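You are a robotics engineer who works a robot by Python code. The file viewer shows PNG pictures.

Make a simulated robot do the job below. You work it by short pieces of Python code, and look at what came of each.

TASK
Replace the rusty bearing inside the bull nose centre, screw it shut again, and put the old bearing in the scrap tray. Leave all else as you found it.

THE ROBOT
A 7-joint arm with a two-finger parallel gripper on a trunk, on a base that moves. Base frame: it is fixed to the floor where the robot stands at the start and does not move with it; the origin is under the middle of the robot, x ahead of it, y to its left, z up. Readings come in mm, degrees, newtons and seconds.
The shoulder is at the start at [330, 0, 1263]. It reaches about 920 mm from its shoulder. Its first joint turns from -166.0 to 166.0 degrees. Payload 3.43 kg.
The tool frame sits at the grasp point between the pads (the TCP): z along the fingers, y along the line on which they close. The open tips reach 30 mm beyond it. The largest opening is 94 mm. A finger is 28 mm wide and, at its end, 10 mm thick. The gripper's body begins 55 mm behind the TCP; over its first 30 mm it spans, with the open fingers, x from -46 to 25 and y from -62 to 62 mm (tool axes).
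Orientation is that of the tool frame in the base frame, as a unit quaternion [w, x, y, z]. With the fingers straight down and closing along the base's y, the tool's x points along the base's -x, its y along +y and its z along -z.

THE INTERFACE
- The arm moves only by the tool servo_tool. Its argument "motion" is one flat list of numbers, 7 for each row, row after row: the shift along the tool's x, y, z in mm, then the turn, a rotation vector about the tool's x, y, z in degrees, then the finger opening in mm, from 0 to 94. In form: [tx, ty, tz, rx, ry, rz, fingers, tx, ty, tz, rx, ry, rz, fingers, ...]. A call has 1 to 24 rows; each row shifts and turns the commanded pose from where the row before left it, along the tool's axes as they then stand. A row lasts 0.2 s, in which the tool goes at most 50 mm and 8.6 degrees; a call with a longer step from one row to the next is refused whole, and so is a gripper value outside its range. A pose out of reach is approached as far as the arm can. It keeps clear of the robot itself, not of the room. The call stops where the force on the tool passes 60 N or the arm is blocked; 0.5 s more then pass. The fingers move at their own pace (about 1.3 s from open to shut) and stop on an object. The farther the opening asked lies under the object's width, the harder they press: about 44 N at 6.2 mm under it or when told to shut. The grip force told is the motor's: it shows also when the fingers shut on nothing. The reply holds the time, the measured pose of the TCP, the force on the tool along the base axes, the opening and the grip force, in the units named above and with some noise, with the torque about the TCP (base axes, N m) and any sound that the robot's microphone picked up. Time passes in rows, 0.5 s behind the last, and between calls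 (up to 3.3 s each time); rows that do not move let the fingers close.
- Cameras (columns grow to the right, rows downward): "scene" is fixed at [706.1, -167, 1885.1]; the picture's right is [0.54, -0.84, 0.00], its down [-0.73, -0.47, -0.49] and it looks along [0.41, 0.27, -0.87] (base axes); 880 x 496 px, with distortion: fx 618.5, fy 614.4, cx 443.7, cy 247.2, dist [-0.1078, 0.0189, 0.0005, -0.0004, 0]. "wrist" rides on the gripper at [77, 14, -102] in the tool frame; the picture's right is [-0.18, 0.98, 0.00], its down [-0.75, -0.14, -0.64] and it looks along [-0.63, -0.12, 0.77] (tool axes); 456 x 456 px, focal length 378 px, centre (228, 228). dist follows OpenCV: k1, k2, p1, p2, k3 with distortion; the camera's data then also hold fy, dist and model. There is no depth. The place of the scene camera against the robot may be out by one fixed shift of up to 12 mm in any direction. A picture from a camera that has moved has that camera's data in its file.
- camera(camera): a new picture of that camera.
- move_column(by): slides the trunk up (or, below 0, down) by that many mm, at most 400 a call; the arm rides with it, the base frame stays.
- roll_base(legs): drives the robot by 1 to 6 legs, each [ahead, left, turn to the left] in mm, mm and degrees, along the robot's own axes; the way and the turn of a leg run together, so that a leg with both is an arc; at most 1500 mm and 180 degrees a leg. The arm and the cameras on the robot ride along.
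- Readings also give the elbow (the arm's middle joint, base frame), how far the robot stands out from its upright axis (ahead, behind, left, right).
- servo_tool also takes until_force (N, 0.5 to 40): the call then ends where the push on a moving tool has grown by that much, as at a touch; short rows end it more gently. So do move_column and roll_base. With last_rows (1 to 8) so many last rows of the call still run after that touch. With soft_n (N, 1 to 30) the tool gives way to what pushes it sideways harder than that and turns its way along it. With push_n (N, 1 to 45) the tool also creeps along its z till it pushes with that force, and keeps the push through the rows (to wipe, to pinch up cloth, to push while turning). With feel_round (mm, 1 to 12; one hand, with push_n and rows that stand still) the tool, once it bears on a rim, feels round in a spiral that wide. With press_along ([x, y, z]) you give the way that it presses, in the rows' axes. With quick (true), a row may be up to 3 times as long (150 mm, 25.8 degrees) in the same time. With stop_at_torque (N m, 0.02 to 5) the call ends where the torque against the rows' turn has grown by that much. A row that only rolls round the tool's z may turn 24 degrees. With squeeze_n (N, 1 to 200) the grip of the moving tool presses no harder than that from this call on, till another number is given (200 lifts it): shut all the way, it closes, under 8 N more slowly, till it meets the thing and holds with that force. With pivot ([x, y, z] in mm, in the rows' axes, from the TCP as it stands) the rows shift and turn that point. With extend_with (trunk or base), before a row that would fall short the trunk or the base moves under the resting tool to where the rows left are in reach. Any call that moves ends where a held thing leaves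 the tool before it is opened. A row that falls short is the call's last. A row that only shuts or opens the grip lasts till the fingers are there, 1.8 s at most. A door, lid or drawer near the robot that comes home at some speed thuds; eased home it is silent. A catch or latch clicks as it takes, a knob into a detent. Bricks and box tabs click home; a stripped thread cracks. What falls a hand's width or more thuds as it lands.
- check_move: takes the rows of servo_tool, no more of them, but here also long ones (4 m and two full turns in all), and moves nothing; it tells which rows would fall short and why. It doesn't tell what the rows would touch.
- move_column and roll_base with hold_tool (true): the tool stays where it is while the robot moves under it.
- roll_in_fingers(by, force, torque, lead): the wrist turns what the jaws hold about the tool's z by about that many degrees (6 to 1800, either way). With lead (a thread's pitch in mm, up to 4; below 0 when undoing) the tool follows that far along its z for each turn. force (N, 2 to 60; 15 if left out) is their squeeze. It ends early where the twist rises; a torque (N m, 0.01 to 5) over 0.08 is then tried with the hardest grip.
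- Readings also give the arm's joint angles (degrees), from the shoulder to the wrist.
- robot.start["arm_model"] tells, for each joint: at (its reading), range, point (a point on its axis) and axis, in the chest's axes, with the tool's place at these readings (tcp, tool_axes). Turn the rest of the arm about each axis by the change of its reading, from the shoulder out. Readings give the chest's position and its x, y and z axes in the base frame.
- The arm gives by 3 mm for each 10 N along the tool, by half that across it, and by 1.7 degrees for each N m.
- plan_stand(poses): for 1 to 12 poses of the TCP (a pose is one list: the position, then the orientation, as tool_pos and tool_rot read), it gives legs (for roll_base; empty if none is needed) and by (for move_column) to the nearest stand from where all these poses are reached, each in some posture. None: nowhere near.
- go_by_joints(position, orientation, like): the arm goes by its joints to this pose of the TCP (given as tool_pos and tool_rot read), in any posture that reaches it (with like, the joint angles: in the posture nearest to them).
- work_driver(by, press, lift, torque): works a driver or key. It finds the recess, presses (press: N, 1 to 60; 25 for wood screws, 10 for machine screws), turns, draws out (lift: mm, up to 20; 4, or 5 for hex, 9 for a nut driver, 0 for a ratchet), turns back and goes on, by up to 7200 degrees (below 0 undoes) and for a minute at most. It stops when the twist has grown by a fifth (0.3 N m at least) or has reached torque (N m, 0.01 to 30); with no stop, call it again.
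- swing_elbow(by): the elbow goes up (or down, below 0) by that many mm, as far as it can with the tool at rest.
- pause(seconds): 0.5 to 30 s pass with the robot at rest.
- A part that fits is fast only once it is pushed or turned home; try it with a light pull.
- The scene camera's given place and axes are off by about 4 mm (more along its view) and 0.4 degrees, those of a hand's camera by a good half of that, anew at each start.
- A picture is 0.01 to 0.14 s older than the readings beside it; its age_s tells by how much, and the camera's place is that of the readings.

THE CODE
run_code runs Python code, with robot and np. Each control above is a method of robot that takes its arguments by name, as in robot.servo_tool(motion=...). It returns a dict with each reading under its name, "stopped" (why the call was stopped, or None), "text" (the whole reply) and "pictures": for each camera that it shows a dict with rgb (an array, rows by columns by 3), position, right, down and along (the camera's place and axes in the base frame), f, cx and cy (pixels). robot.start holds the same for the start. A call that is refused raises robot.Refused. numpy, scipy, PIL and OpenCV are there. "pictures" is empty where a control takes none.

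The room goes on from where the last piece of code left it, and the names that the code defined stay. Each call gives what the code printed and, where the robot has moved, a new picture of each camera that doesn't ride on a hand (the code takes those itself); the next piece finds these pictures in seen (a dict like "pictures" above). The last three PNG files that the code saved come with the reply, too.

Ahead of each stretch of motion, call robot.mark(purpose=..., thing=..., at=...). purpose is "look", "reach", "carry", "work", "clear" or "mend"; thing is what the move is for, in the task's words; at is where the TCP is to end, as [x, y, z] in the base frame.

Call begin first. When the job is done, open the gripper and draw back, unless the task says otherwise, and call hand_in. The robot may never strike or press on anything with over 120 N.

Request:
begin()

```text
The code runs in /workdir/runs/start0.
clock: 0.0
tool_pos: [616.6, -221.2, 1222.1]
tool_rot: [0.001, 0.0, 1.0, -0.001]
ft_force: [0.0, -0.3, 0.6]
wrist_torque: [0.01, -0.03, 0.0]
opening: 94.1
grasp_force: 0.0
joint angles: [-14.8, 90.2, 62.5, 112.6, -101.5, -115.2, -100.4]
elbow: [698.4, 62.1, 1280.6]
trunk travel left (down, up): [-458.0, 152.0]
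robot x, y, heading: [2.3, -1.3, 0.2]
stands out: [770.0, 450.0, 290.0, 290.0]
chest position: [330.6, 0.4, 1262.4]
chest axes: [[1.0, 0.0, -0.0002], [0.0, 1.0, 0.0], [0.0002, 0.0, 1.0]]
at 0 s; pictures: scene
```

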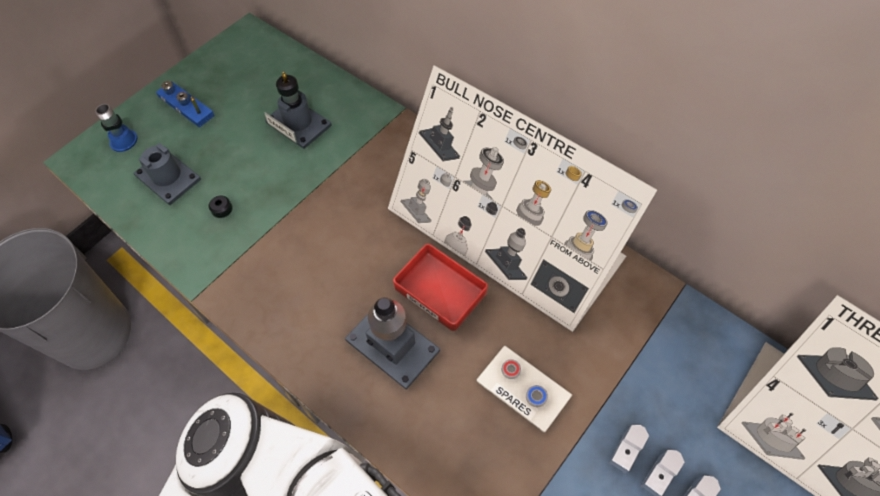

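```python
from PIL import Image
import cv2
print(robot.start.keys())
print(robot.start['arm_model'])
r=robot.camera(camera='scene')
p=r['pictures']['scene']
print({k:v for k,v in p.items() if k!='rgb'})
im=Image.fromarray(p['rgb'])
im.crop((380,50,670,340)).resize((1160,1160),Image.LANCZOS).save('a.png')
im.crop((330,230,590,440)).resize((1300,1050),Image.LANCZOS).save('b.png')
r=robot.camera(camera='wrist')
w=r['pictures']['wrist']
print({k:v for k,v in w.items() if k!='rgb'})
Image.fromarray(w['rgb']).save('c.png')
```

```text
dict_keys(['stopped', 'text', 'clock', 'tool_pos', 'tool_rot', 'ft_force', 'wrist_torque', 'opening', 'grasp_force', 'joint angles', 'elbow', 'trunk travel left (down, up)', 'robot x, y, heading', 'stands out', 'chest position', 'chest axes', 'pictures', 'arm_model'])
{'at': [-14.83, 90.17, 62.49, 112.62, -101.5, -115.17, -100.42], 'range': [[-164.0, 164.0], [-66.0, 124.0], [-147.0, 147.0], [2.0, 147.0], [-164.0, 164.0], [-115.0, 115.0], [-172.0, 172.0]], 'point': [[-0.3, 0.0, 100.3], [-0.3, 0.0, 0.3], [107.3, 28.5, 0.6], [366.8, 62.7, 18.8], [386.3, -34.5, 70.4], [286.1, -222.0, 165.5], [286.2, -222.0, 95.5]], 'axis': [[0.0002, 0.0, -1.0], [0.2559, -0.9667, 0.0], [0.9667, 0.2559, 0.0032], [0.121, -0.4459, -0.8869], [-0.1638, -0.8902, 0.4252], [-0.9835, 0.1808, -0.0003], [0.0003, 0.0, -1.0]], 'slides': [False, False, False, False, False, False, False], 'tcp': [286.2, -222.0, -39.5], 'tool_axes': [[-1.0, 0.0, -0.0003], [0.0, 1.0, 0.0], [0.0003, 0.0, -1.0]]}
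{'position': array([ 706.1, -167. , 1885.1]), 'right': array([ 0.5427, -0.8399,  0.    ]), 'down': array([-0.7321, -0.473 , -0.4902]), 'along': array([ 0.4117,  0.266 , -0.8716]), 'f': 618.5, 'cx': 443.7, 'cy': 247.2, 'fy': 614.4, 'dist': array([-0.1078,  0.0189,  0.0005, -0.0004,  0.    ]), 'model': 'radial', 'age_s': 0.021}
{'position': array([ 539.4, -207.8, 1325. ]), 'right': array([1.827e-01, 9.832e-01, 7.000e-04]), 'down': array([ 0.7545, -0.1407,  0.6411]), 'along': array([ 0.6304, -0.1166, -0.7675]), 'f': 377.7, 'cx': 228.0, 'cy': 228.0, 'age_s': 0.019}
at 0 s; pictures: a.png, b.png, c.png
```

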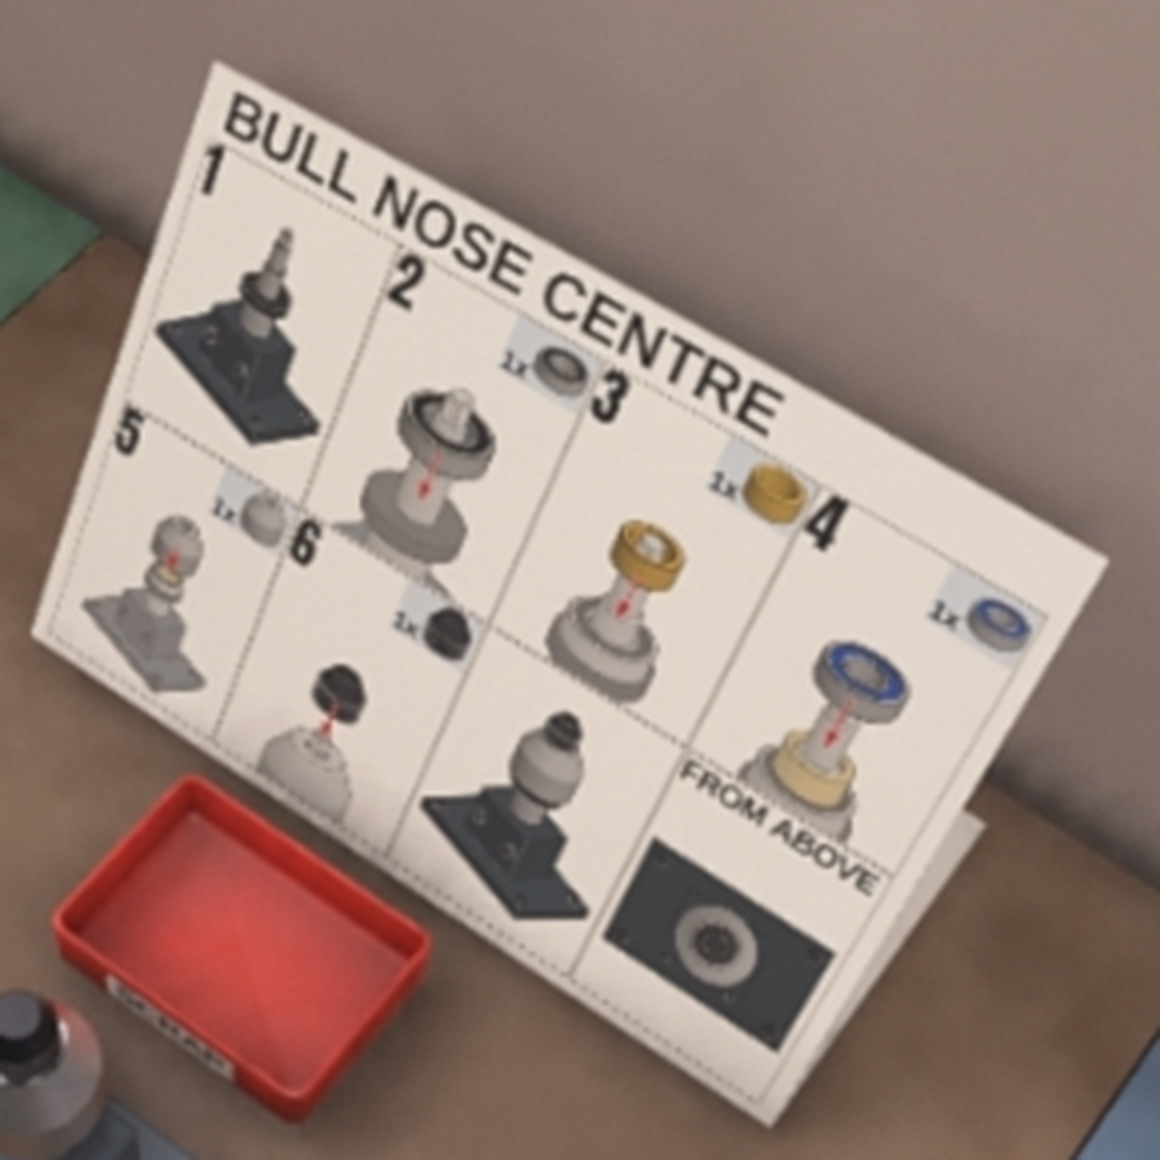

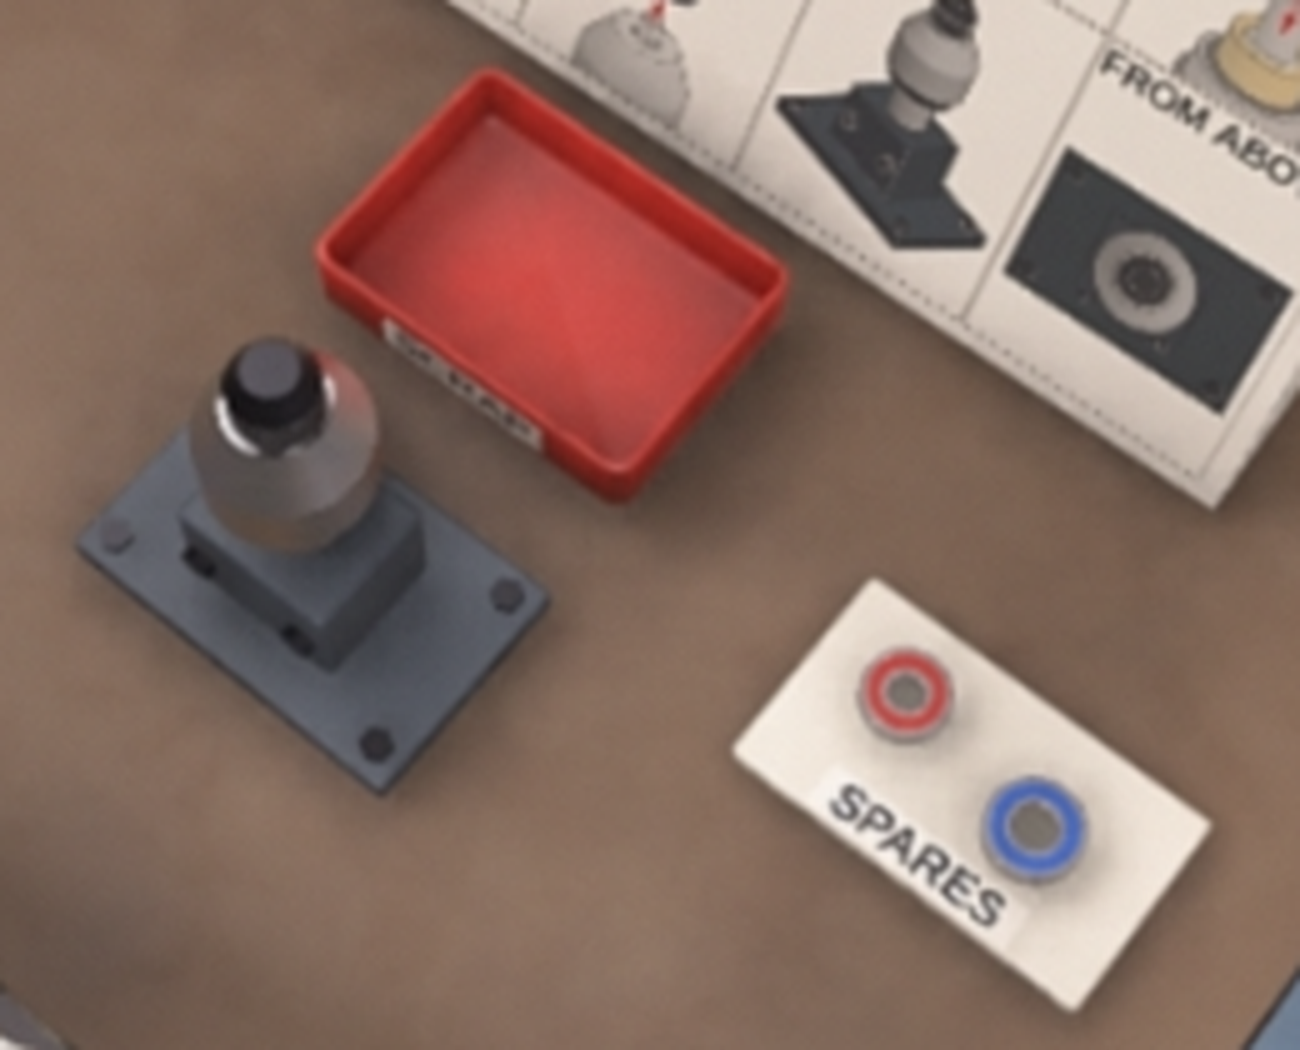

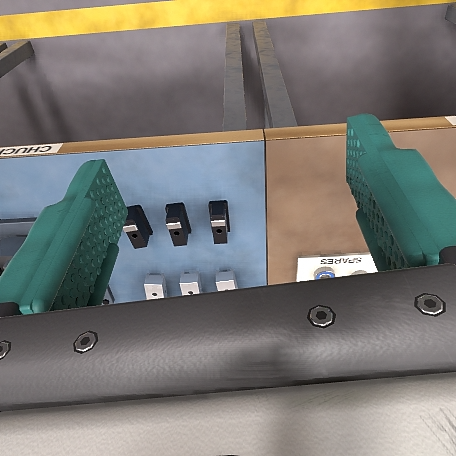

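```python
from scipy.spatial.transform import Rotation as Rot
def grab(cam,n=8):
    ps=[robot.camera(camera=cam)['pictures'][cam] for i in range(n)]
    p=dict(ps[-1]); p['rgb']=np.clip(np.mean([q['rgb'].astype(float) for q in ps],0)+.5,0,255).astype(np.uint8)
    for k in ['position','right','down','along']: p[k]=np.mean([q[k] for q in ps],0)
    return p
def ray(p,u,v):
    if 'dist' in p:
        K=np.array([[p['f'],0,p['cx']],[0,p['fy'],p['cy']],[0,0,1]])
        x,y=cv2.undistortPoints(np.array([[[u,v]]],float),K,np.array(p['dist']))[0,0]
    else: x,y=(u-p['cx'])/p['f'],(v-p['cy'])/p['f']
    d=np.array(p['along'])+x*np.array(p['right'])+y*np.array(p['down'])
    return np.array(p['position'],float),d/np.linalg.norm(d)
def proj(p,P):
    P=np.atleast_2d(P)-p['position']
    c=np.stack([P@p['right'],P@p['down'],P@p['along']],1)
    if 'dist' in p:
        K=np.array([[p['f'],0,p['cx']],[0,p['fy'],p['cy']],[0,0,1]])
        return cv2.projectPoints(c,np.zeros(3),np.zeros(3),K,np.array(p['dist']))[0][:,0]
    return np.stack([p['cx']+p['f']*c[:,0]/c[:,2],p['cy']+p['f']*c[:,1]/c[:,2]],1)
def onz(p,u,v,z):
    o,d=ray(p,u,v); return o+d*(z-o[2])/d[2]
def tri(obs):
    A=np.zeros((3,3));b=np.zeros(3);rs=[]
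    for p,u,v in obs:
        o,d=ray(p,u,v);M=np.eye(3)-np.outer(d,d);A+=M;b+=M@o;rs.append((M,o))
    X=np.linalg.solve(A,b)
    return X.round(1),[round(float(np.linalg.norm(M@(X-o))),1) for M,o in rs]
def crop(p,box,s,name,grid=None):
    from PIL import ImageDraw
    im=Image.fromarray(p['rgb'] if isinstance(p,dict) else p).crop(box).resize(((box[2]-box[0])*s,(box[3]-box[1])*s),Image.BICUBIC)
    if grid:
        d=ImageDraw.Draw(im)
        for u in range(-(-box[0]//grid)*grid,box[2],grid):
            x=(u-box[0]+.5)*s; d.line([(x,0),(x,8)],fill='yellow'); d.text((x+2,8),str(u),fill='yellow')
        for v in range(-(-box[1]//grid)*grid,box[3],grid):
            y=(v-box[1]+.5)*s; d.line([(0,y),(8,y)],fill='yellow'); d.text((10,y-5),str(v),fill='yellow')
    im.save(name); return im
t0=robot.camera(camera='scene')
print(t0.keys(), t0['text'])
S0=grab('scene',12); W0=grab('wrist',12)
print(robot.camera(camera='scene')['text'])
crop(W0,(110,110,400,310),4,'a.png',20)
crop(S0,(460,330,740,496),5,'b.png',20)
crop(S0,(335,280,450,395),10,'c.png',10)
```

```text
dict_keys(['stopped', 'text', 'taken', 'pictures']) taken
taken
at 0 s; pictures: a.png, b.png, c.png
```

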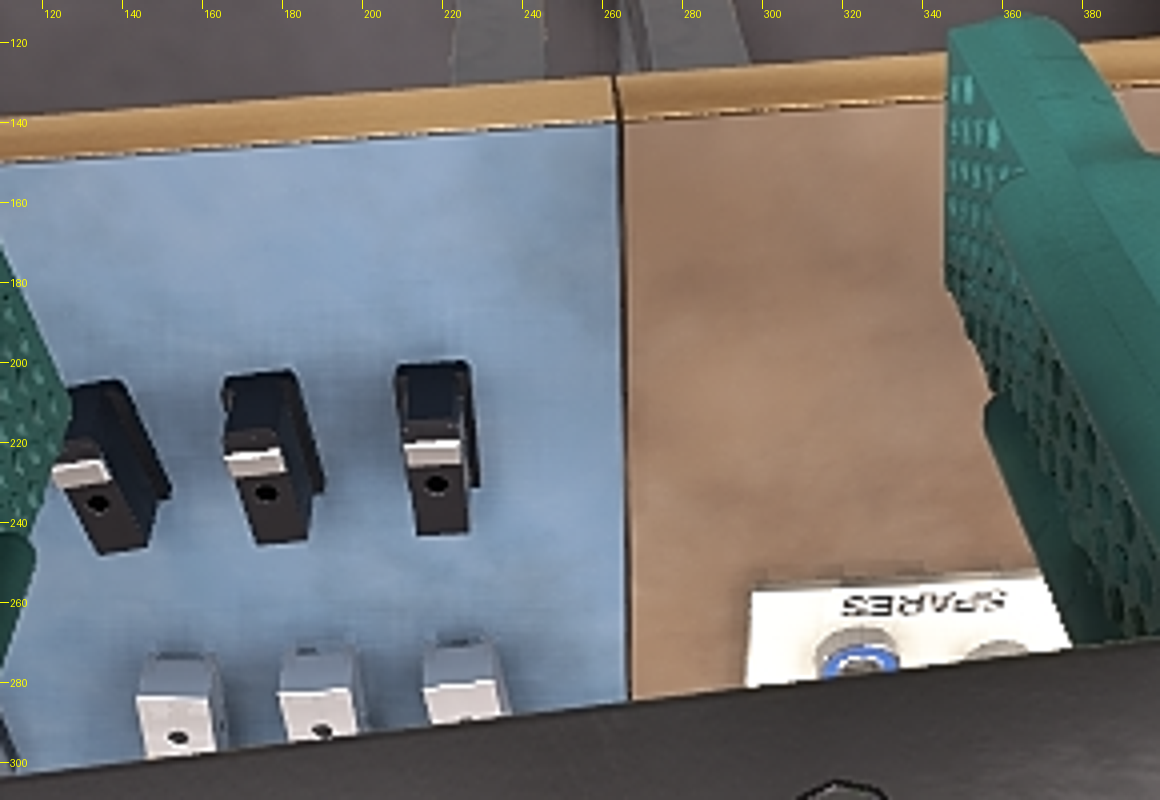

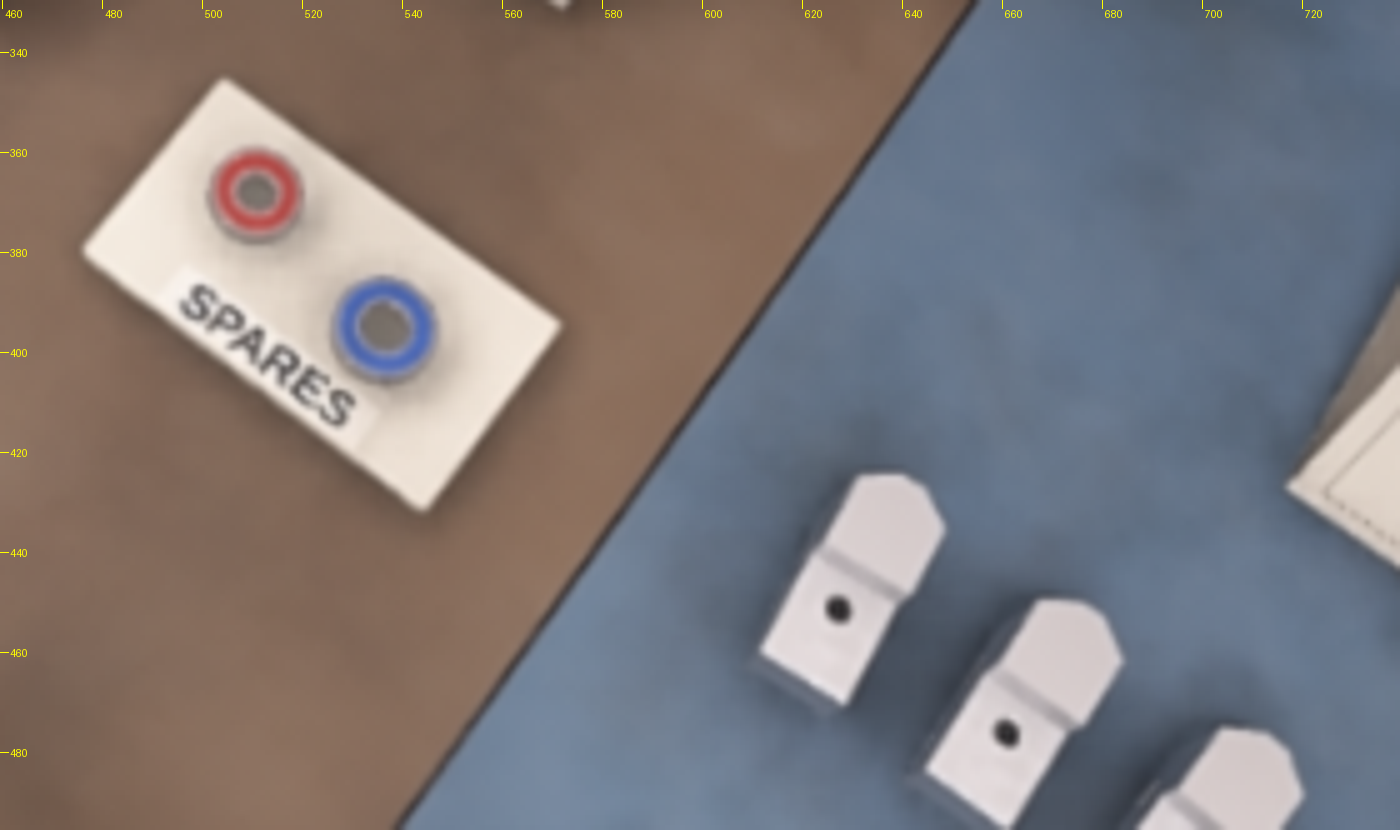

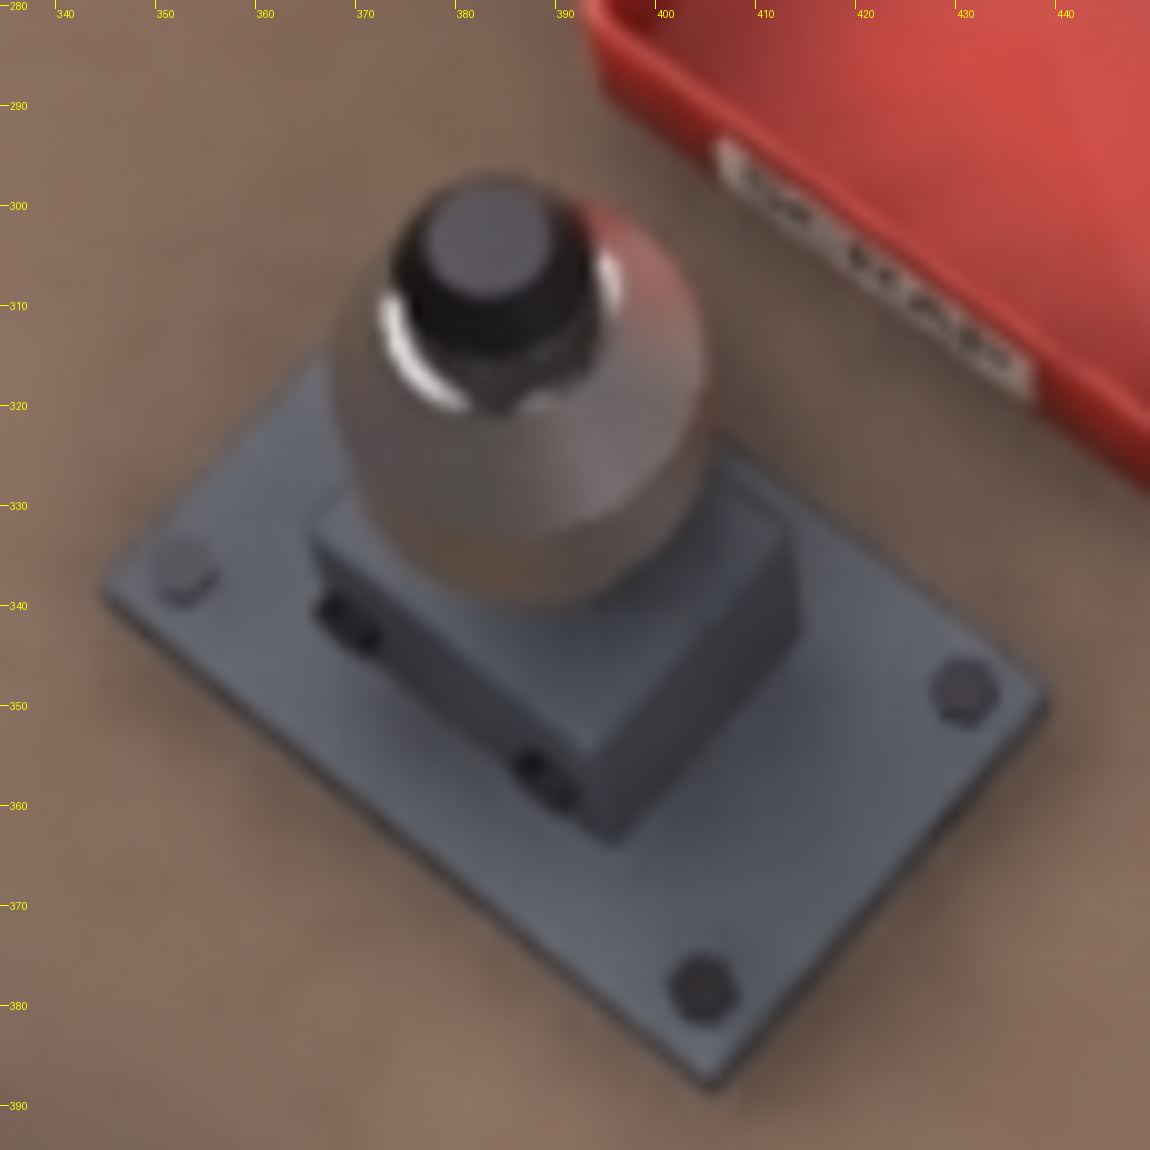

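```python
print(tri([(S0,660.8,476.2),(W0,190,292.3)]))
print(tri([(S0,544.2,432),(W0,297.3,257.3)]))
print(tri([(S0,536.6,394.6),(W0,325,277)]))
for z in [940,950,960,970]:
    print(z,[onz(S0,u,v,z).round(0) for u,v in [(344.5,338.5),(405.5,387.5),(439.5,349),(544.2,432),(476,380),(504.5,345),(572,394.3)]])
for z in [1000,1020,1040,1060,1080,1100,1120]:
    print(z,onz(S0,383.4,303.4,z))
```

```text
(array([1008.4, -364.3,  907.8]), [4.6, 4.6])
(array([ 976.2, -179.3,  891.7]), [3.5, 3.5])
(array([1020. , -138.9,  901.6]), [4.0, 4.0])
940 [array([921., 164., 940.]), array([908.,  34., 940.]), array([990.,  25., 940.]), array([ 964., -182.,  940.]), array([978., -52., 940.]), array([1053.,  -60.,  940.]), array([1039., -190.,  940.])]
950 [array([919., 160., 950.]), array([906.,  32., 950.]), array([987.,  22., 950.]), array([ 961., -182.,  950.]), array([975., -53., 950.]), array([1049.,  -61.,  950.]), array([1035., -190.,  950.])]
960 [array([917., 157., 960.]), array([903.,  30., 960.]), array([984.,  20., 960.]), array([ 958., -182.,  960.]), array([972., -54., 960.]), array([1045.,  -62.,  960.]), array([1032., -190.,  960.])]
970 [array([914., 153., 970.]), array([901.,  28., 970.]), array([981.,  18., 970.]), array([ 955., -182.,  970.]), array([969., -56., 970.]), array([1042.,  -63.,  970.]), array([1028., -190.,  970.])]
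1000 [ 987.7278376   127.24221894 1000.        ]
1020 [ 981.36408576  120.59342855 1020.        ]
1040 [ 975.00033392  113.94463815 1040.        ]
1060 [ 968.63658208  107.29584776 1060.        ]
1080 [ 962.27283025  100.64705736 1080.        ]
1100 [ 955.90907841   93.99826697 1100.        ]
1120 [ 949.54532657   87.34947657 1120.        ]
at 0 s; pictures: none, as the robot has not moved
```

```python
print('edge',onz(W0,264,140,888),onz(W0,120,149,888),onz(S0,192,301,888))
print('tray rim',[onz(S0,u,v,918).round(0) for u,v in [(393,280),(427,243),(488,285),(454,326)]])
print('tray bottom',[onz(S0,u,v,888).round(0) for u,v in [(395,289),(454,330)]])
print('sheet bottom',[onz(S0,u,v,888).round(0) for u,v in [(388,208),(573,331),(626,256)]])
for z in [1050,1100,1150]: print('sheet top',[onz(S0,u,v,z).round(0) for u,v in [(434,65),(657,190)]])
print('plate',[onz(S0,u,v,896).round(0) for u,v in [(344.5,338.5),(405.5,387.5),(439.5,349)]])
print('bolts',[onz(S0,u,v,900).round(0) for u,v in [(352.7,336.5),(404.8,378.3),(431,348.6)]])
print('spares',onz(S0,510.7,367.7,902),onz(S0,536.6,394.6,902))
q=[0,0,1,0]
poses=[[968,107,1150]+q,[968,107,1000]+q,[1020,-139,920]+q,[1115,105,925]+q,[950,-20,920]+q,[960,240,920]+q]
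print(robot.plan_stand(poses=poses))
```

```text
edge [ 764.39311131 -203.08393937  888.        ] [ 743.09588804 -386.27865082  888.        ] [838.48528277 456.10576964 888.        ]
tray rim [array([1059.,  167.,  918.]), array([1154.,  158.,  918.]), array([1141.,   22.,  918.]), array([1044.,   31.,  918.])]
tray bottom [array([1058.,  164.,  888.]), array([1048.,   33.,  888.])]
sheet bottom [array([1192.,  274.,  888.]), array([1158., -141.,  888.]), array([1345., -157.,  888.])]
sheet top [array([1423.,  318., 1050.]), array([1385., -150., 1050.])]
sheet top [array([1380.,  289., 1100.]), array([1344., -151., 1100.])]
sheet top [array([1337.,  260., 1150.]), array([1304., -152., 1150.])]
plate [array([931., 179., 896.]), array([917.,  44., 896.]), array([1003.,   33.,  896.])]
bolts [array([941., 168., 900.]), array([928.,  53., 900.]), array([995.,  45., 900.])]
spares [1037.59184869  -84.4902834   902.        ] [1020.6443547 -142.8776897  902.       ]
{'stopped': None, 'text': 'legs: [[225.0, 75.0, 0.0]]\nby: 0.0', 'legs': [[225.0, 75.0, 0.0]], 'by': 0.0, 'pictures': {}}
at 0 s; pictures: scene
```

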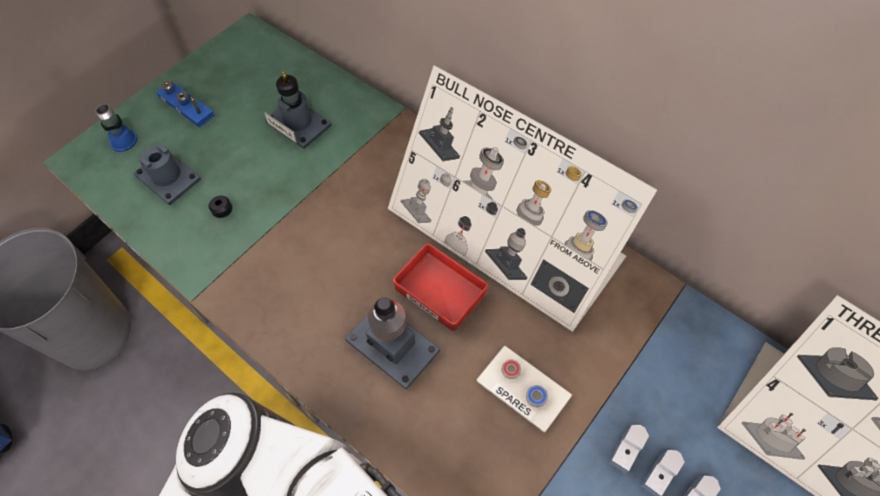

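```python
robot.mark(purpose='reach',thing='cap nut of the bull nose centre',at=[842,-146,1222])
last=robot.roll_base(legs=[[225,75,0]])
print(last['text'])
W1=grab('wrist',10); S1=grab('scene',10)
print(S1['position'],S1['along'])
crop(W1,(0,0,456,456),2,'a.png',20)
```

```text
clock: 2.6
tool_pos: [840.3, -146.9, 1222.6]
tool_rot: [0.001, -0.001, 1.0, -0.001]
ft_force: [-0.4, -0.6, 0.1]
wrist_torque: [-0.01, 0.0, -0.02]
opening: 94.1
grasp_force: 0.0
joint angles: [-14.8, 90.2, 62.5, 112.6, -101.5, -115.2, -100.4]
elbow: [923.3, 138.8, 1282.5]
trunk travel left (down, up): [-458.0, 152.0]
robot x, y, heading: [229.0, 75.5, 0.2]
stands out: [770.0, 450.0, 333.0, 329.0]
chest position: [553.8, 75.3, 1262.9]
chest axes: [[1.0, 0.0016, -0.0004], [-0.0016, 1.0, 0.0], [0.0004, 0.0, 1.0]]
[ 706.1 -167.  1885.1] [ 0.4117  0.266  -0.8716]
at 3 s; pictures: scene, a.png
```

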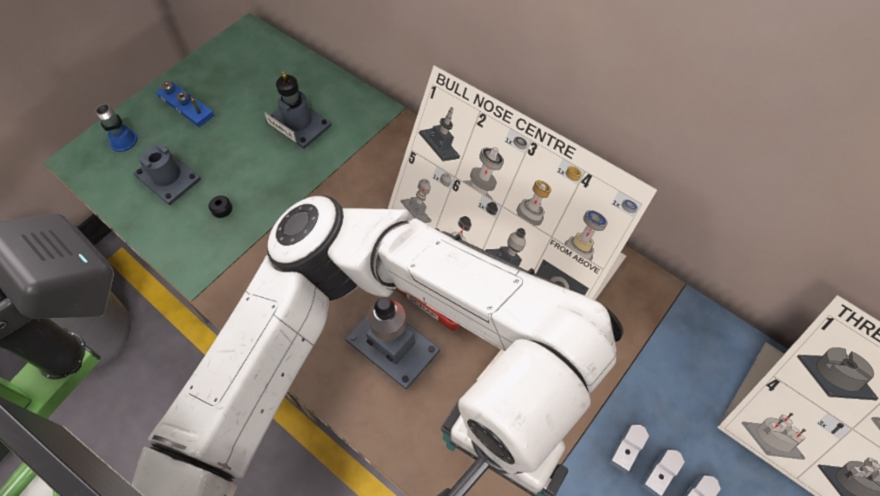

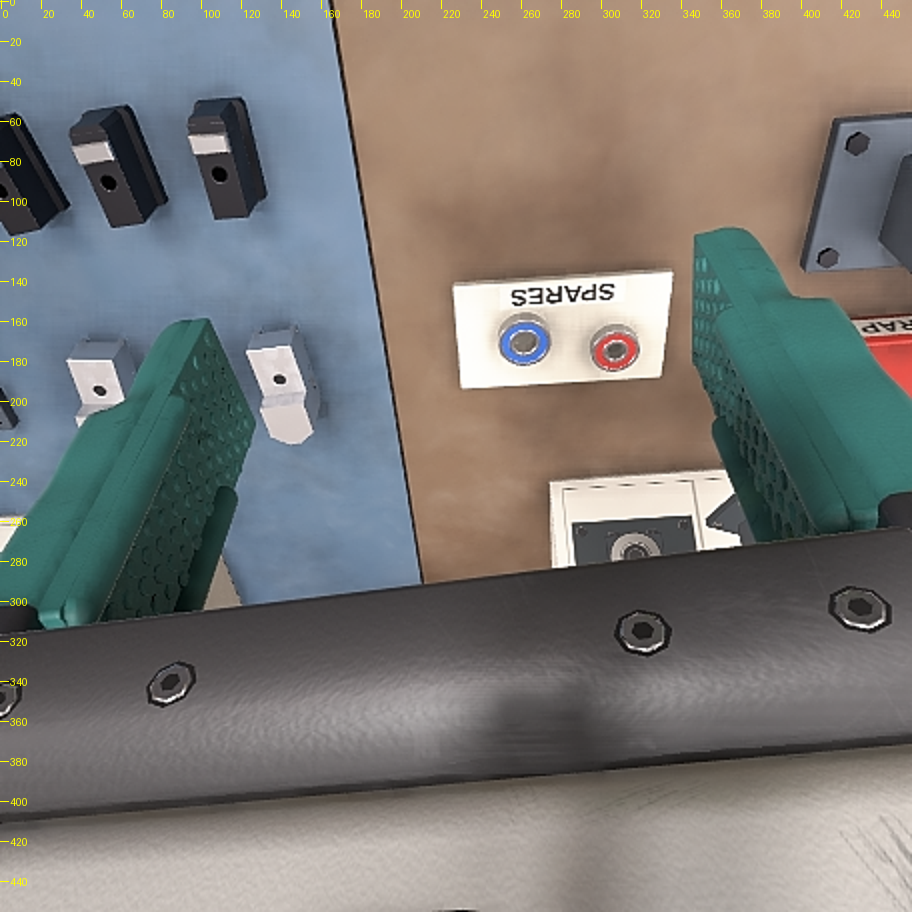

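```python
def Rq(q): return Rot.from_quat([q[1],q[2],q[3],q[0]])
RD=Rq([0,0,1,0])
def Ryaw(a): return Rot.from_euler('z',a,degrees=True)*RD
def rows_to(wps,p0=None,R0=None,g0=None,step=40,astep=7.5,ease=True):
    """wps: list of (pos,Rot,grip); one smooth run through them"""
    p=np.array(last['tool_pos'] if p0 is None else p0,float); R=Rq(last['tool_rot']) if R0 is None else R0
    segs=[];pp,RR=p,R; gg=wps[0][2] if g0 is None else g0
    for P,Q,g in wps:
        P=np.array(P,float); rv=(RR.inv()*Q).as_rotvec(degrees=True)
        L=max(np.linalg.norm(P-pp)/step,np.linalg.norm(rv)/astep,1e-3)
        segs.append((pp,P,RR,rv,gg,g,L)); pp,RR,gg=P,Q,g
    T=sum(s[-1] for s in segs)
    if ease and T>1:
        n=int(np.ceil(T+1.0)); w=np.ones(n); w[0]=w[-1]=0.5
    else:
        n=int(np.ceil(T)); w=np.ones(n)
    ts=np.cumsum(w)/w.sum()*T
    out=[]
    for t in ts:
        for i,s in enumerate(segs):
            if t<=s[-1]+1e-9 or i==len(segs)-1: break
            t-=s[-1]
        f=min(t/s[-1],1); P=s[0]+(s[1]-s[0])*f; Q=s[2]*Rot.from_rotvec(s[3]*f,degrees=True)
        out+=list(R.inv().apply(P-p))+list((R.inv()*Q).as_rotvec(degrees=True))+[s[5]]
        p,R=P,Q
    return [float(x) for x in out]
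def show(r):
    R=Rq(r['tool_rot']); e=(R*RD.inv()).as_rotvec(degrees=True)
    print('pos',r['tool_pos'],'zaxis',np.degrees(R.apply([0,0,1])[:2]).round(2),'yaw',round(float(np.degrees(np.arctan2(-R.apply([1,0,0])[1],-R.apply([1,0,0])[0]))),1),'F',r['ft_force'],'T',r['wrist_torque'],'open',r['opening'],r['grasp_force'],'J',r['joint angles'],'stop',r['stopped'])
    known={'stopped','text','clock','tool_pos','tool_rot','ft_force','wrist_torque','opening','grasp_force','joint angles','elbow','trunk travel left (down, up)','robot x, y, heading','stands out','chest position','chest axes','pictures'}
    ex={k:v for k,v in r.items() if k not in known}
    if ex: print('   ',ex)
def go(wps,step=40,astep=7.5,extra=[],ease=True,**kw):
    global last
    m=rows_to(wps,step=step,astep=astep,ease=ease)+list(extra)
    last=robot.servo_tool(motion=m,**kw); show(last); return last
wp=[([910,85,1140],Ryaw(0),94)]
print(robot.check_move(motion=rows_to(wp+[([968,107,1110],Ryaw(0),94),([968,107,1000],Ryaw(0),94),([1100,95,930],Ryaw(0),94)]))['text'])
robot.mark(purpose='reach',thing='cap nut of the bull nose centre',at=[910,85,1140])
go(wp)
print(last['text']); print(last['pictures'].keys())
W2=grab('wrist',10)
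crop(W2,(0,0,456,456),2,'a.png',20)
crop(W2,(180,20,380,240),5,'b.png',10)
```

```text
every row is in reach
pos [909.6, 86.2, 1138.6] zaxis [ 0.11 -0.23] yaw 0.0 F [0.4, 0.7, 0.4] T [0.02, 0.03, 0.01] open 94.1 0.1 J [-57.3, 82.1, 70.6, 118.8, -92.4, -110.8, -60.6] stop None
    {"joints allow a turn about the tool's z of": [230.0, 0.0]}
clock: 4.7
tool_pos: [909.6, 86.2, 1138.6]
tool_rot: [0.001, 0.0, 1.0, -0.002]
ft_force: [0.4, 0.7, 0.4]
wrist_torque: [0.02, 0.03, 0.01]
opening: 94.1
grasp_force: 0.1
joint angles: [-57.3, 82.1, 70.6, 118.8, -92.4, -110.8, -60.6]
elbow: [782.9, 368.2, 1228.4]
joints allow a turn about the tool's z of: [230.0, 0.0]
trunk travel left (down, up): [-458.0, 152.0]
robot x, y, heading: [228.6, 75.3, 0.2]
stands out: [795.0, 450.0, 371.0, 329.0]
chest position: [553.3, 75.8, 1263.8]
chest axes: [[1.0, 0.0015, -0.0002], [-0.0015, 1.0, -0.0001], [0.0002, 0.0001, 1.0]]
dict_keys([])
at 5 s; pictures: scene, a.png, b.png
```

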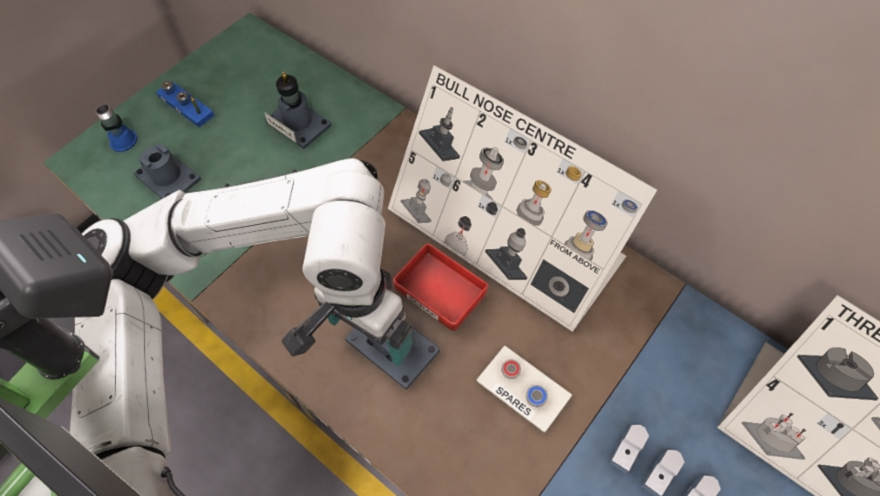

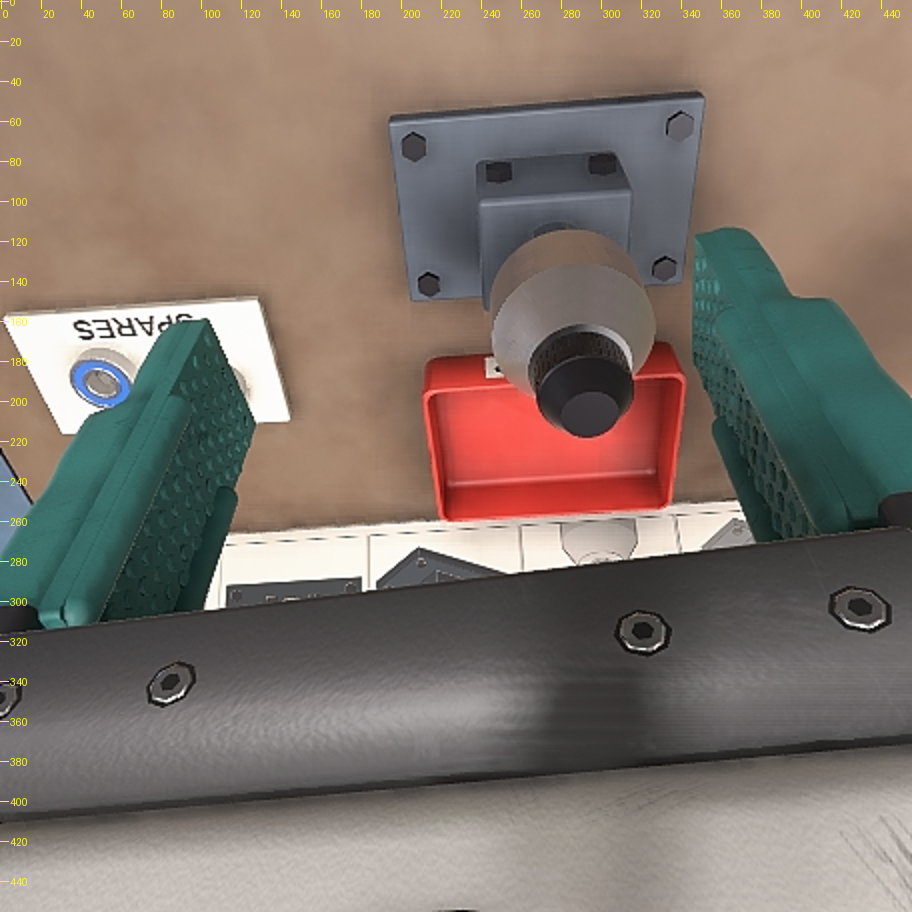

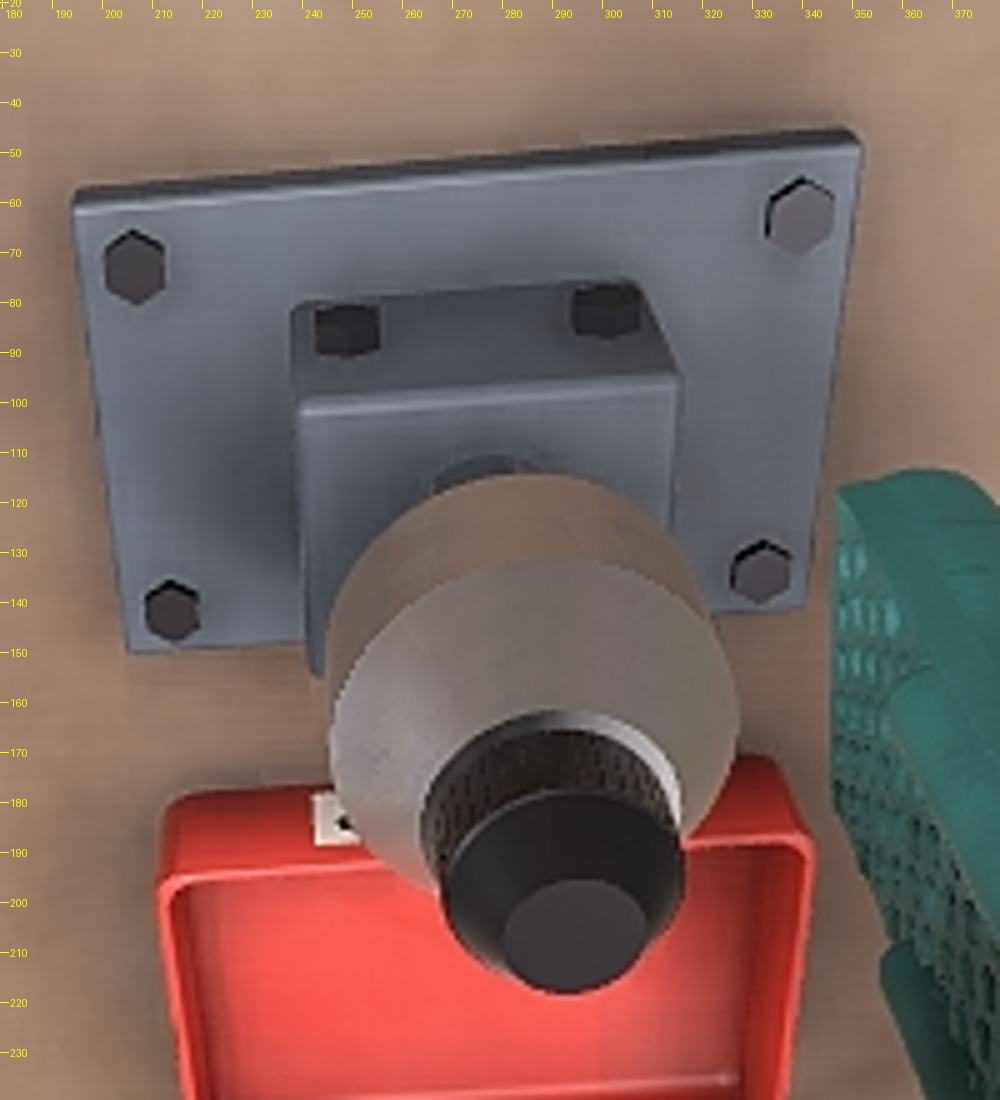

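```python
print('bolt',tri([(W1,427.8,71.3),(W2,206.4,73.2)]),tri([(S0,404.8,378.3),(W2,206.4,73.2)]))
print('bolt',tri([(W1,413.2,128.5),(W2,214,142.2)]),tri([(S0,431,348.6),(W2,214,142.2)]))
print('blue',tri([(W1,261.8,170.7),(W2,49.5,190.7)]))
print('card',tri([(W1,335.6,136.8),(W2,128,149.5)]),tri([(W1,330,187),(W2,144.2,209.2)]),tri([(W1,226,142),(W0,297.3,257.3)]))
for z in [895,900,905]:
    b=np.array([onz(W2,u,v,z) for u,v in [(206.4,73.2),(214,142.2),(339.8,63),(331.6,134.5)]]); print(z,b.round(1).tolist(),b.mean(0))
print('nut top',tri([(S0,383.4,303.4),(W2,294.5,206.7)]))
for z in [1050,1055,1060,1065,1070]: print(onz(W2,294.5,206.7,z))
```

```text
bolt (array([937.2,  60.1, 892.5]), [0.6, 0.6]) (array([936.9,  57.9, 881.3]), [4.3, 4.3])
bolt (array([1004.5,   52.7,  892.7]), [0.6, 0.6]) (array([1002.7,   50. ,  888.4]), [4.7, 4.7])
blue (array([1027.1, -136.3,  896.5]), [0.2, 0.2])
card (array([1001.4,  -38.7,  884.9]), [0.5, 0.5]) (array([1077.4,  -46.7,  885.7]), [0.6, 0.6]) (array([ 984.3, -175.6,  883.3]), [0.4, 0.4])
895 [[937.1, 60.2, 895.0], [1004.0, 53.0, 895.0], [950.0, 176.5, 895.0], [1017.1, 168.8, 895.0]] [977.05229416 114.61322659 895.        ]
900 [[935.6, 60.8, 900.0], [1001.5, 53.6, 900.0], [948.3, 175.4, 900.0], [1014.4, 167.8, 900.0]] [974.9558841  114.39854214 900.        ]
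905 [[934.1, 61.4, 905.0], [999.0, 54.3, 905.0], [946.6, 174.3, 905.0], [1011.8, 166.8, 905.0]] [972.85947404 114.1838577  905.        ]
nut top (array([ 971.3,  111.2, 1057.4]), [3.2, 3.2])
[ 979.52295951  114.41664826 1050.        ]
[ 975.65130268  114.03199963 1055.        ]
[ 971.77964585  113.64735099 1060.        ]
[ 967.90798903  113.26270235 1065.        ]
[ 964.0363322   112.87805371 1070.        ]
at 5 s; pictures: none, as the robot has not moved
```

```python
from scipy.optimize import least_squares
from PIL import ImageDraw
def circ(c,r,z,n=180):
    a=np.linspace(0,2*np.pi,n); return np.stack([c[0]+r*np.cos(a),c[1]+r*np.sin(a),np.full(n,z)],1)
def overlay(p,box,s,name,cs,grid=10):
    im=crop(p,box,s,name,grid); d=ImageDraw.Draw(im)
    for c,r,z in cs:
        for u,v in proj(p,circ(c,r,z,90)):
            x,y=(u-box[0]+.5)*s,(v-box[1]+.5)*s; d.ellipse([x-1,y-1,x+1,y+1],fill='lime')
    im.save(name)
def uncrop(pts,box,s): return [(x/s+box[0]-.5,y/s+box[1]-.5) for x,y in pts]
def fit_rz(p,pts,c,r0=15,z0=1000,r=None):
    f=lambda x:[np.linalg.norm(onz(p,u,v,x[0])[:2]-c)-(x[1] if r is None else r) for u,v in pts]
    s=least_squares(f,[z0,r0]); return s.x.round(2),np.round(s.fun,2)
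C=np.array([978,114.7]); box=(180,20,380,240)
for nm,pts in [('nut top',[(504,940),(647,930),(572,880),(572,994)]),('nut cyl top',[(441,895),(686,880),(555,789),(490,810),(640,810)]),('nose cone',[(330,735),(740,715),(530,560),(400,603),(680,605)])]:
    print(nm,fit_rz(W2,uncrop(pts,box,5),C))
print('nut bottom',fit_rz(W2,uncrop([(555,728),(620,745)],box,5),C,r=15,z0=1025))
print('nose top',fit_rz(W2,uncrop([(555,710),(640,738),(681,810),(420,830)],box,5),C,z0=1025))
print('nose bottom',fit_rz(W2,uncrop([(520,473),(620,495),(400,520)],box,5),C,r=28,z0=980))
```

```text
nut top (array([1052.32,    8.85]), array([ 0.4 , -0.5 , -0.03,  0.14]))
nut cyl top (array([1041.77,   15.32]), array([ 0.89, -0.31, -0.12,  0.78, -1.25]))
nose cone (array([1006.19,   28.8 ]), array([ 0.53, -0.01, -0.52,  1.09, -1.09]))
nut bottom (array([1027.79,   15.  ]), array([ 0.28, -0.42]))
nose top (array([1026.91,   17.17]), array([ 0.24, -0.7 , -0.23,  0.69]))
nose bottom (array([977.97,  15.  ]), array([ 0.07, -0.01, -0.07]))
at 5 s; pictures: none, as the robot has not moved
```

```python
robot.mark(purpose='reach',thing='cap nut of the bull nose centre',at=[978,114.2,1060])
go([([978,114.2,1095],Ryaw(0),50)],step=30)
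W3=grab('wrist',12); L3=last
C=np.array([978,114.2])
crop(W3,(0,0,456,456),2,'a.png',20)
overlay(W3,(130,20,330,220),5,'b.png',[(C,8.85,1052.3),(C,15.3,1041.8),(C,17.2,1026.9),(C,28.8,1006.2),(C,28.8,978)])
```

```text
pos [979.1, 114.7, 1097.5] zaxis [-0.57  0.46] yaw 0.0 F [0.1, 0.7, -1.3] T [0.0, -0.03, 0.01] open 49.7 0.1 J [-56.9, 81.4, 76.1, 105.8, -85.5, -106.3, -47.2] stop None
    {"joints allow a turn about the tool's z of": [50.0, -120.0]}
at 6 s; pictures: scene, a.png, b.png
```

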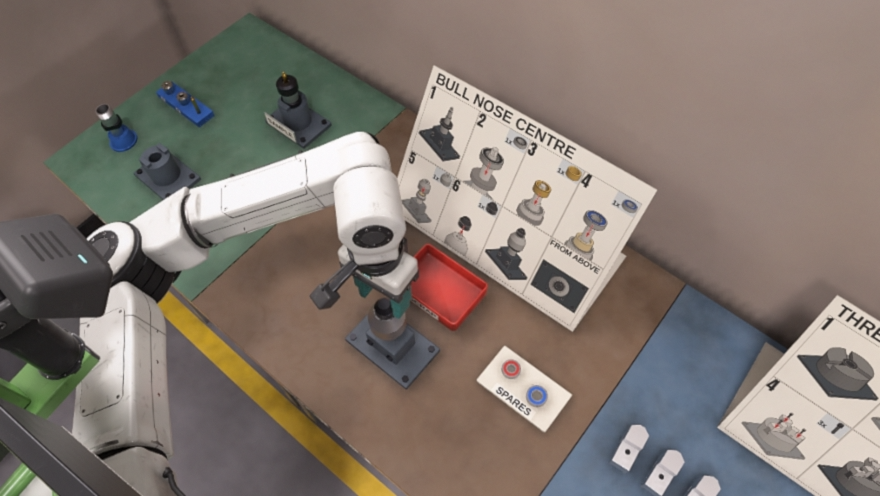

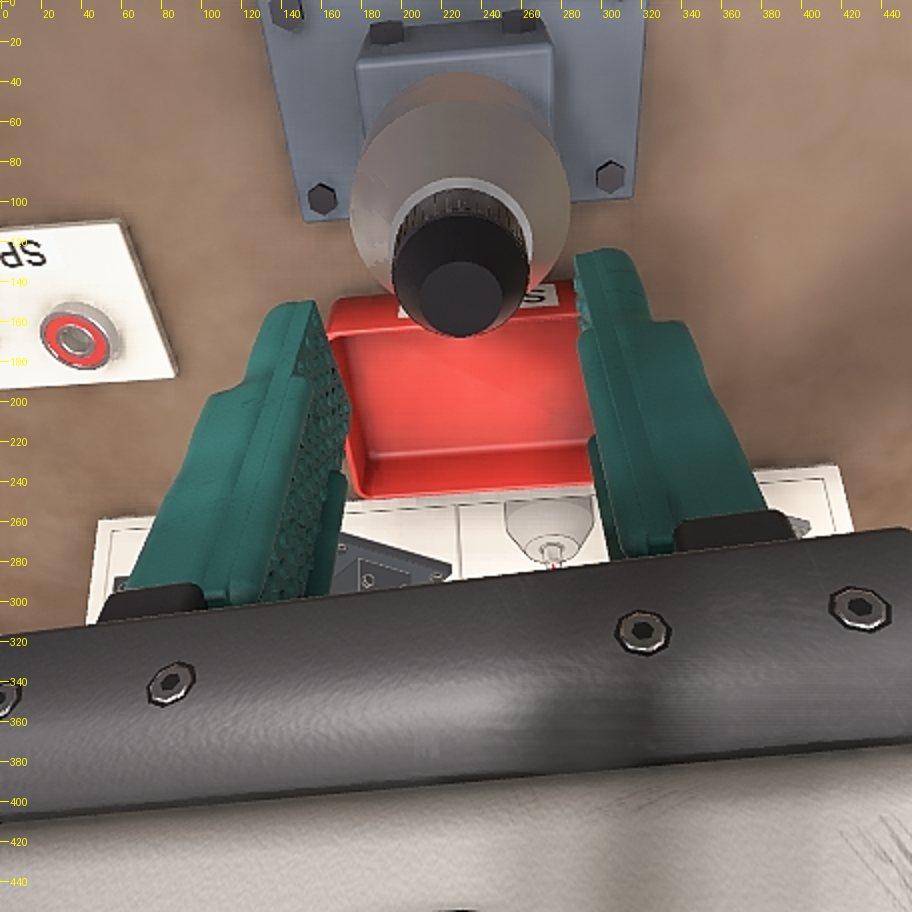

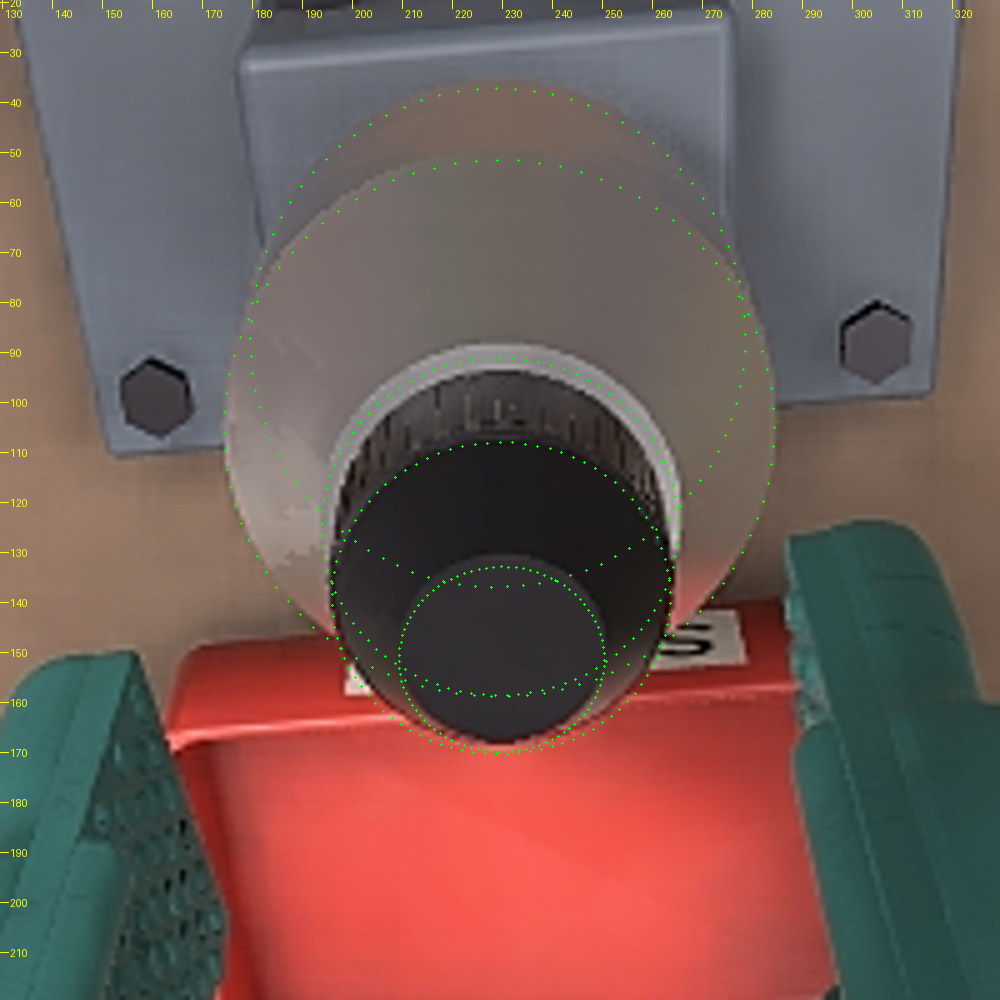

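```python
def toolcam(p,r):
    R=Rq(r['tool_rot']); q=dict(p)
    q['position']=R.inv().apply(p['position']-np.array(r['tool_pos']))
    for k in ['right','down','along']: q[k]=R.inv().apply(p[k])
    return q
T3=toolcam(W3,L3); print({k:T3[k].round(4) for k in ['position','right','down','along']})
T0=toolcam(W0,robot.start); print({k:T0[k].round(4) for k in ['position','right','down','along']})
print([robot.camera(camera='wrist')['pictures']['wrist']['position'].tolist() for i in range(4)])
def ony(p,u,v,y):
    o,d=ray(p,u,v); return (o+d*(y-o[1])/d[1]).round(1)
print(ony(T3,156.5,150,-24.85),ony(T3,175,203,-24.85),ony(T3,287,127,24.85))
print(ony(T3,103.5,159,-47),ony(T3,127,210,-47),ony(T3,346.5,117.5,47),ony(T3,346,181,47))
for u,v in [(156.5,150),(175,203),(287,127),(103.5,159),(127,210),(346.5,117.5),(346,181)]: print(onz(T3,u,v,30).round(1))
print('nut top',tri([(W3,229.9,149.2),(W2,294.5,206.7)]))
print('bolt',tri([(W3,160.7,99.3),(W2,214,142.2),(W1,413.2,128.5)]),tri([(W3,305,88.5),(W2,331.6,134.5)]))
crop(W2,(60,140,160,260),8,'a.png',10);crop(W2,(320,100,420,220),8,'b.png',10)
```

```text
{'position': array([  78.8116,   13.5092, -100.7121]), 'right': array([-0.1837,  0.9829,  0.0039]), 'down': array([-0.754 , -0.1384, -0.6421]), 'along': array([-0.6306, -0.121 ,  0.7667])}
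{'position': array([  76.994 ,   13.194 , -103.0808]), 'right': array([-0.1827,  0.9832, -0.0023]), 'down': array([-0.7558, -0.142 , -0.6393]), 'along': array([-0.6289, -0.1151,  0.769 ])}
[[901.3, 127.4, 1199.1], [901.3, 127.4, 1199.1], [901.3, 127.4, 1199.1], [901.3, 127.4, 1199.1]]
[ 18.2 -24.8  23.1] [ -6.4 -24.8  23.5] [ 4.2 24.8 52.3]
[ 16.5 -47.   26.6] [ -8.7 -47.   27. ] [10.1 47.  39.7] [-19.1  47.   38.9]
[ 14.8 -27.   30. ]
[-10.9 -26.9  30. ]
[15.1 23.2 30. ]
[ 14.8 -48.6  30. ]
[-10.7 -48.4  30. ]
[14.9 44.7 30. ]
[-12.8  44.9  30. ]
nut top (array([ 975.8,  114.3, 1054.5]), [0.4, 0.4])
bolt (array([1004.2,   52.7,  892.9]), [0.5, 0.8, 0.4]) (array([1013.8,  168. ,  900.8]), [0.4, 0.4])
at 6 s; pictures: a.png, b.png
```

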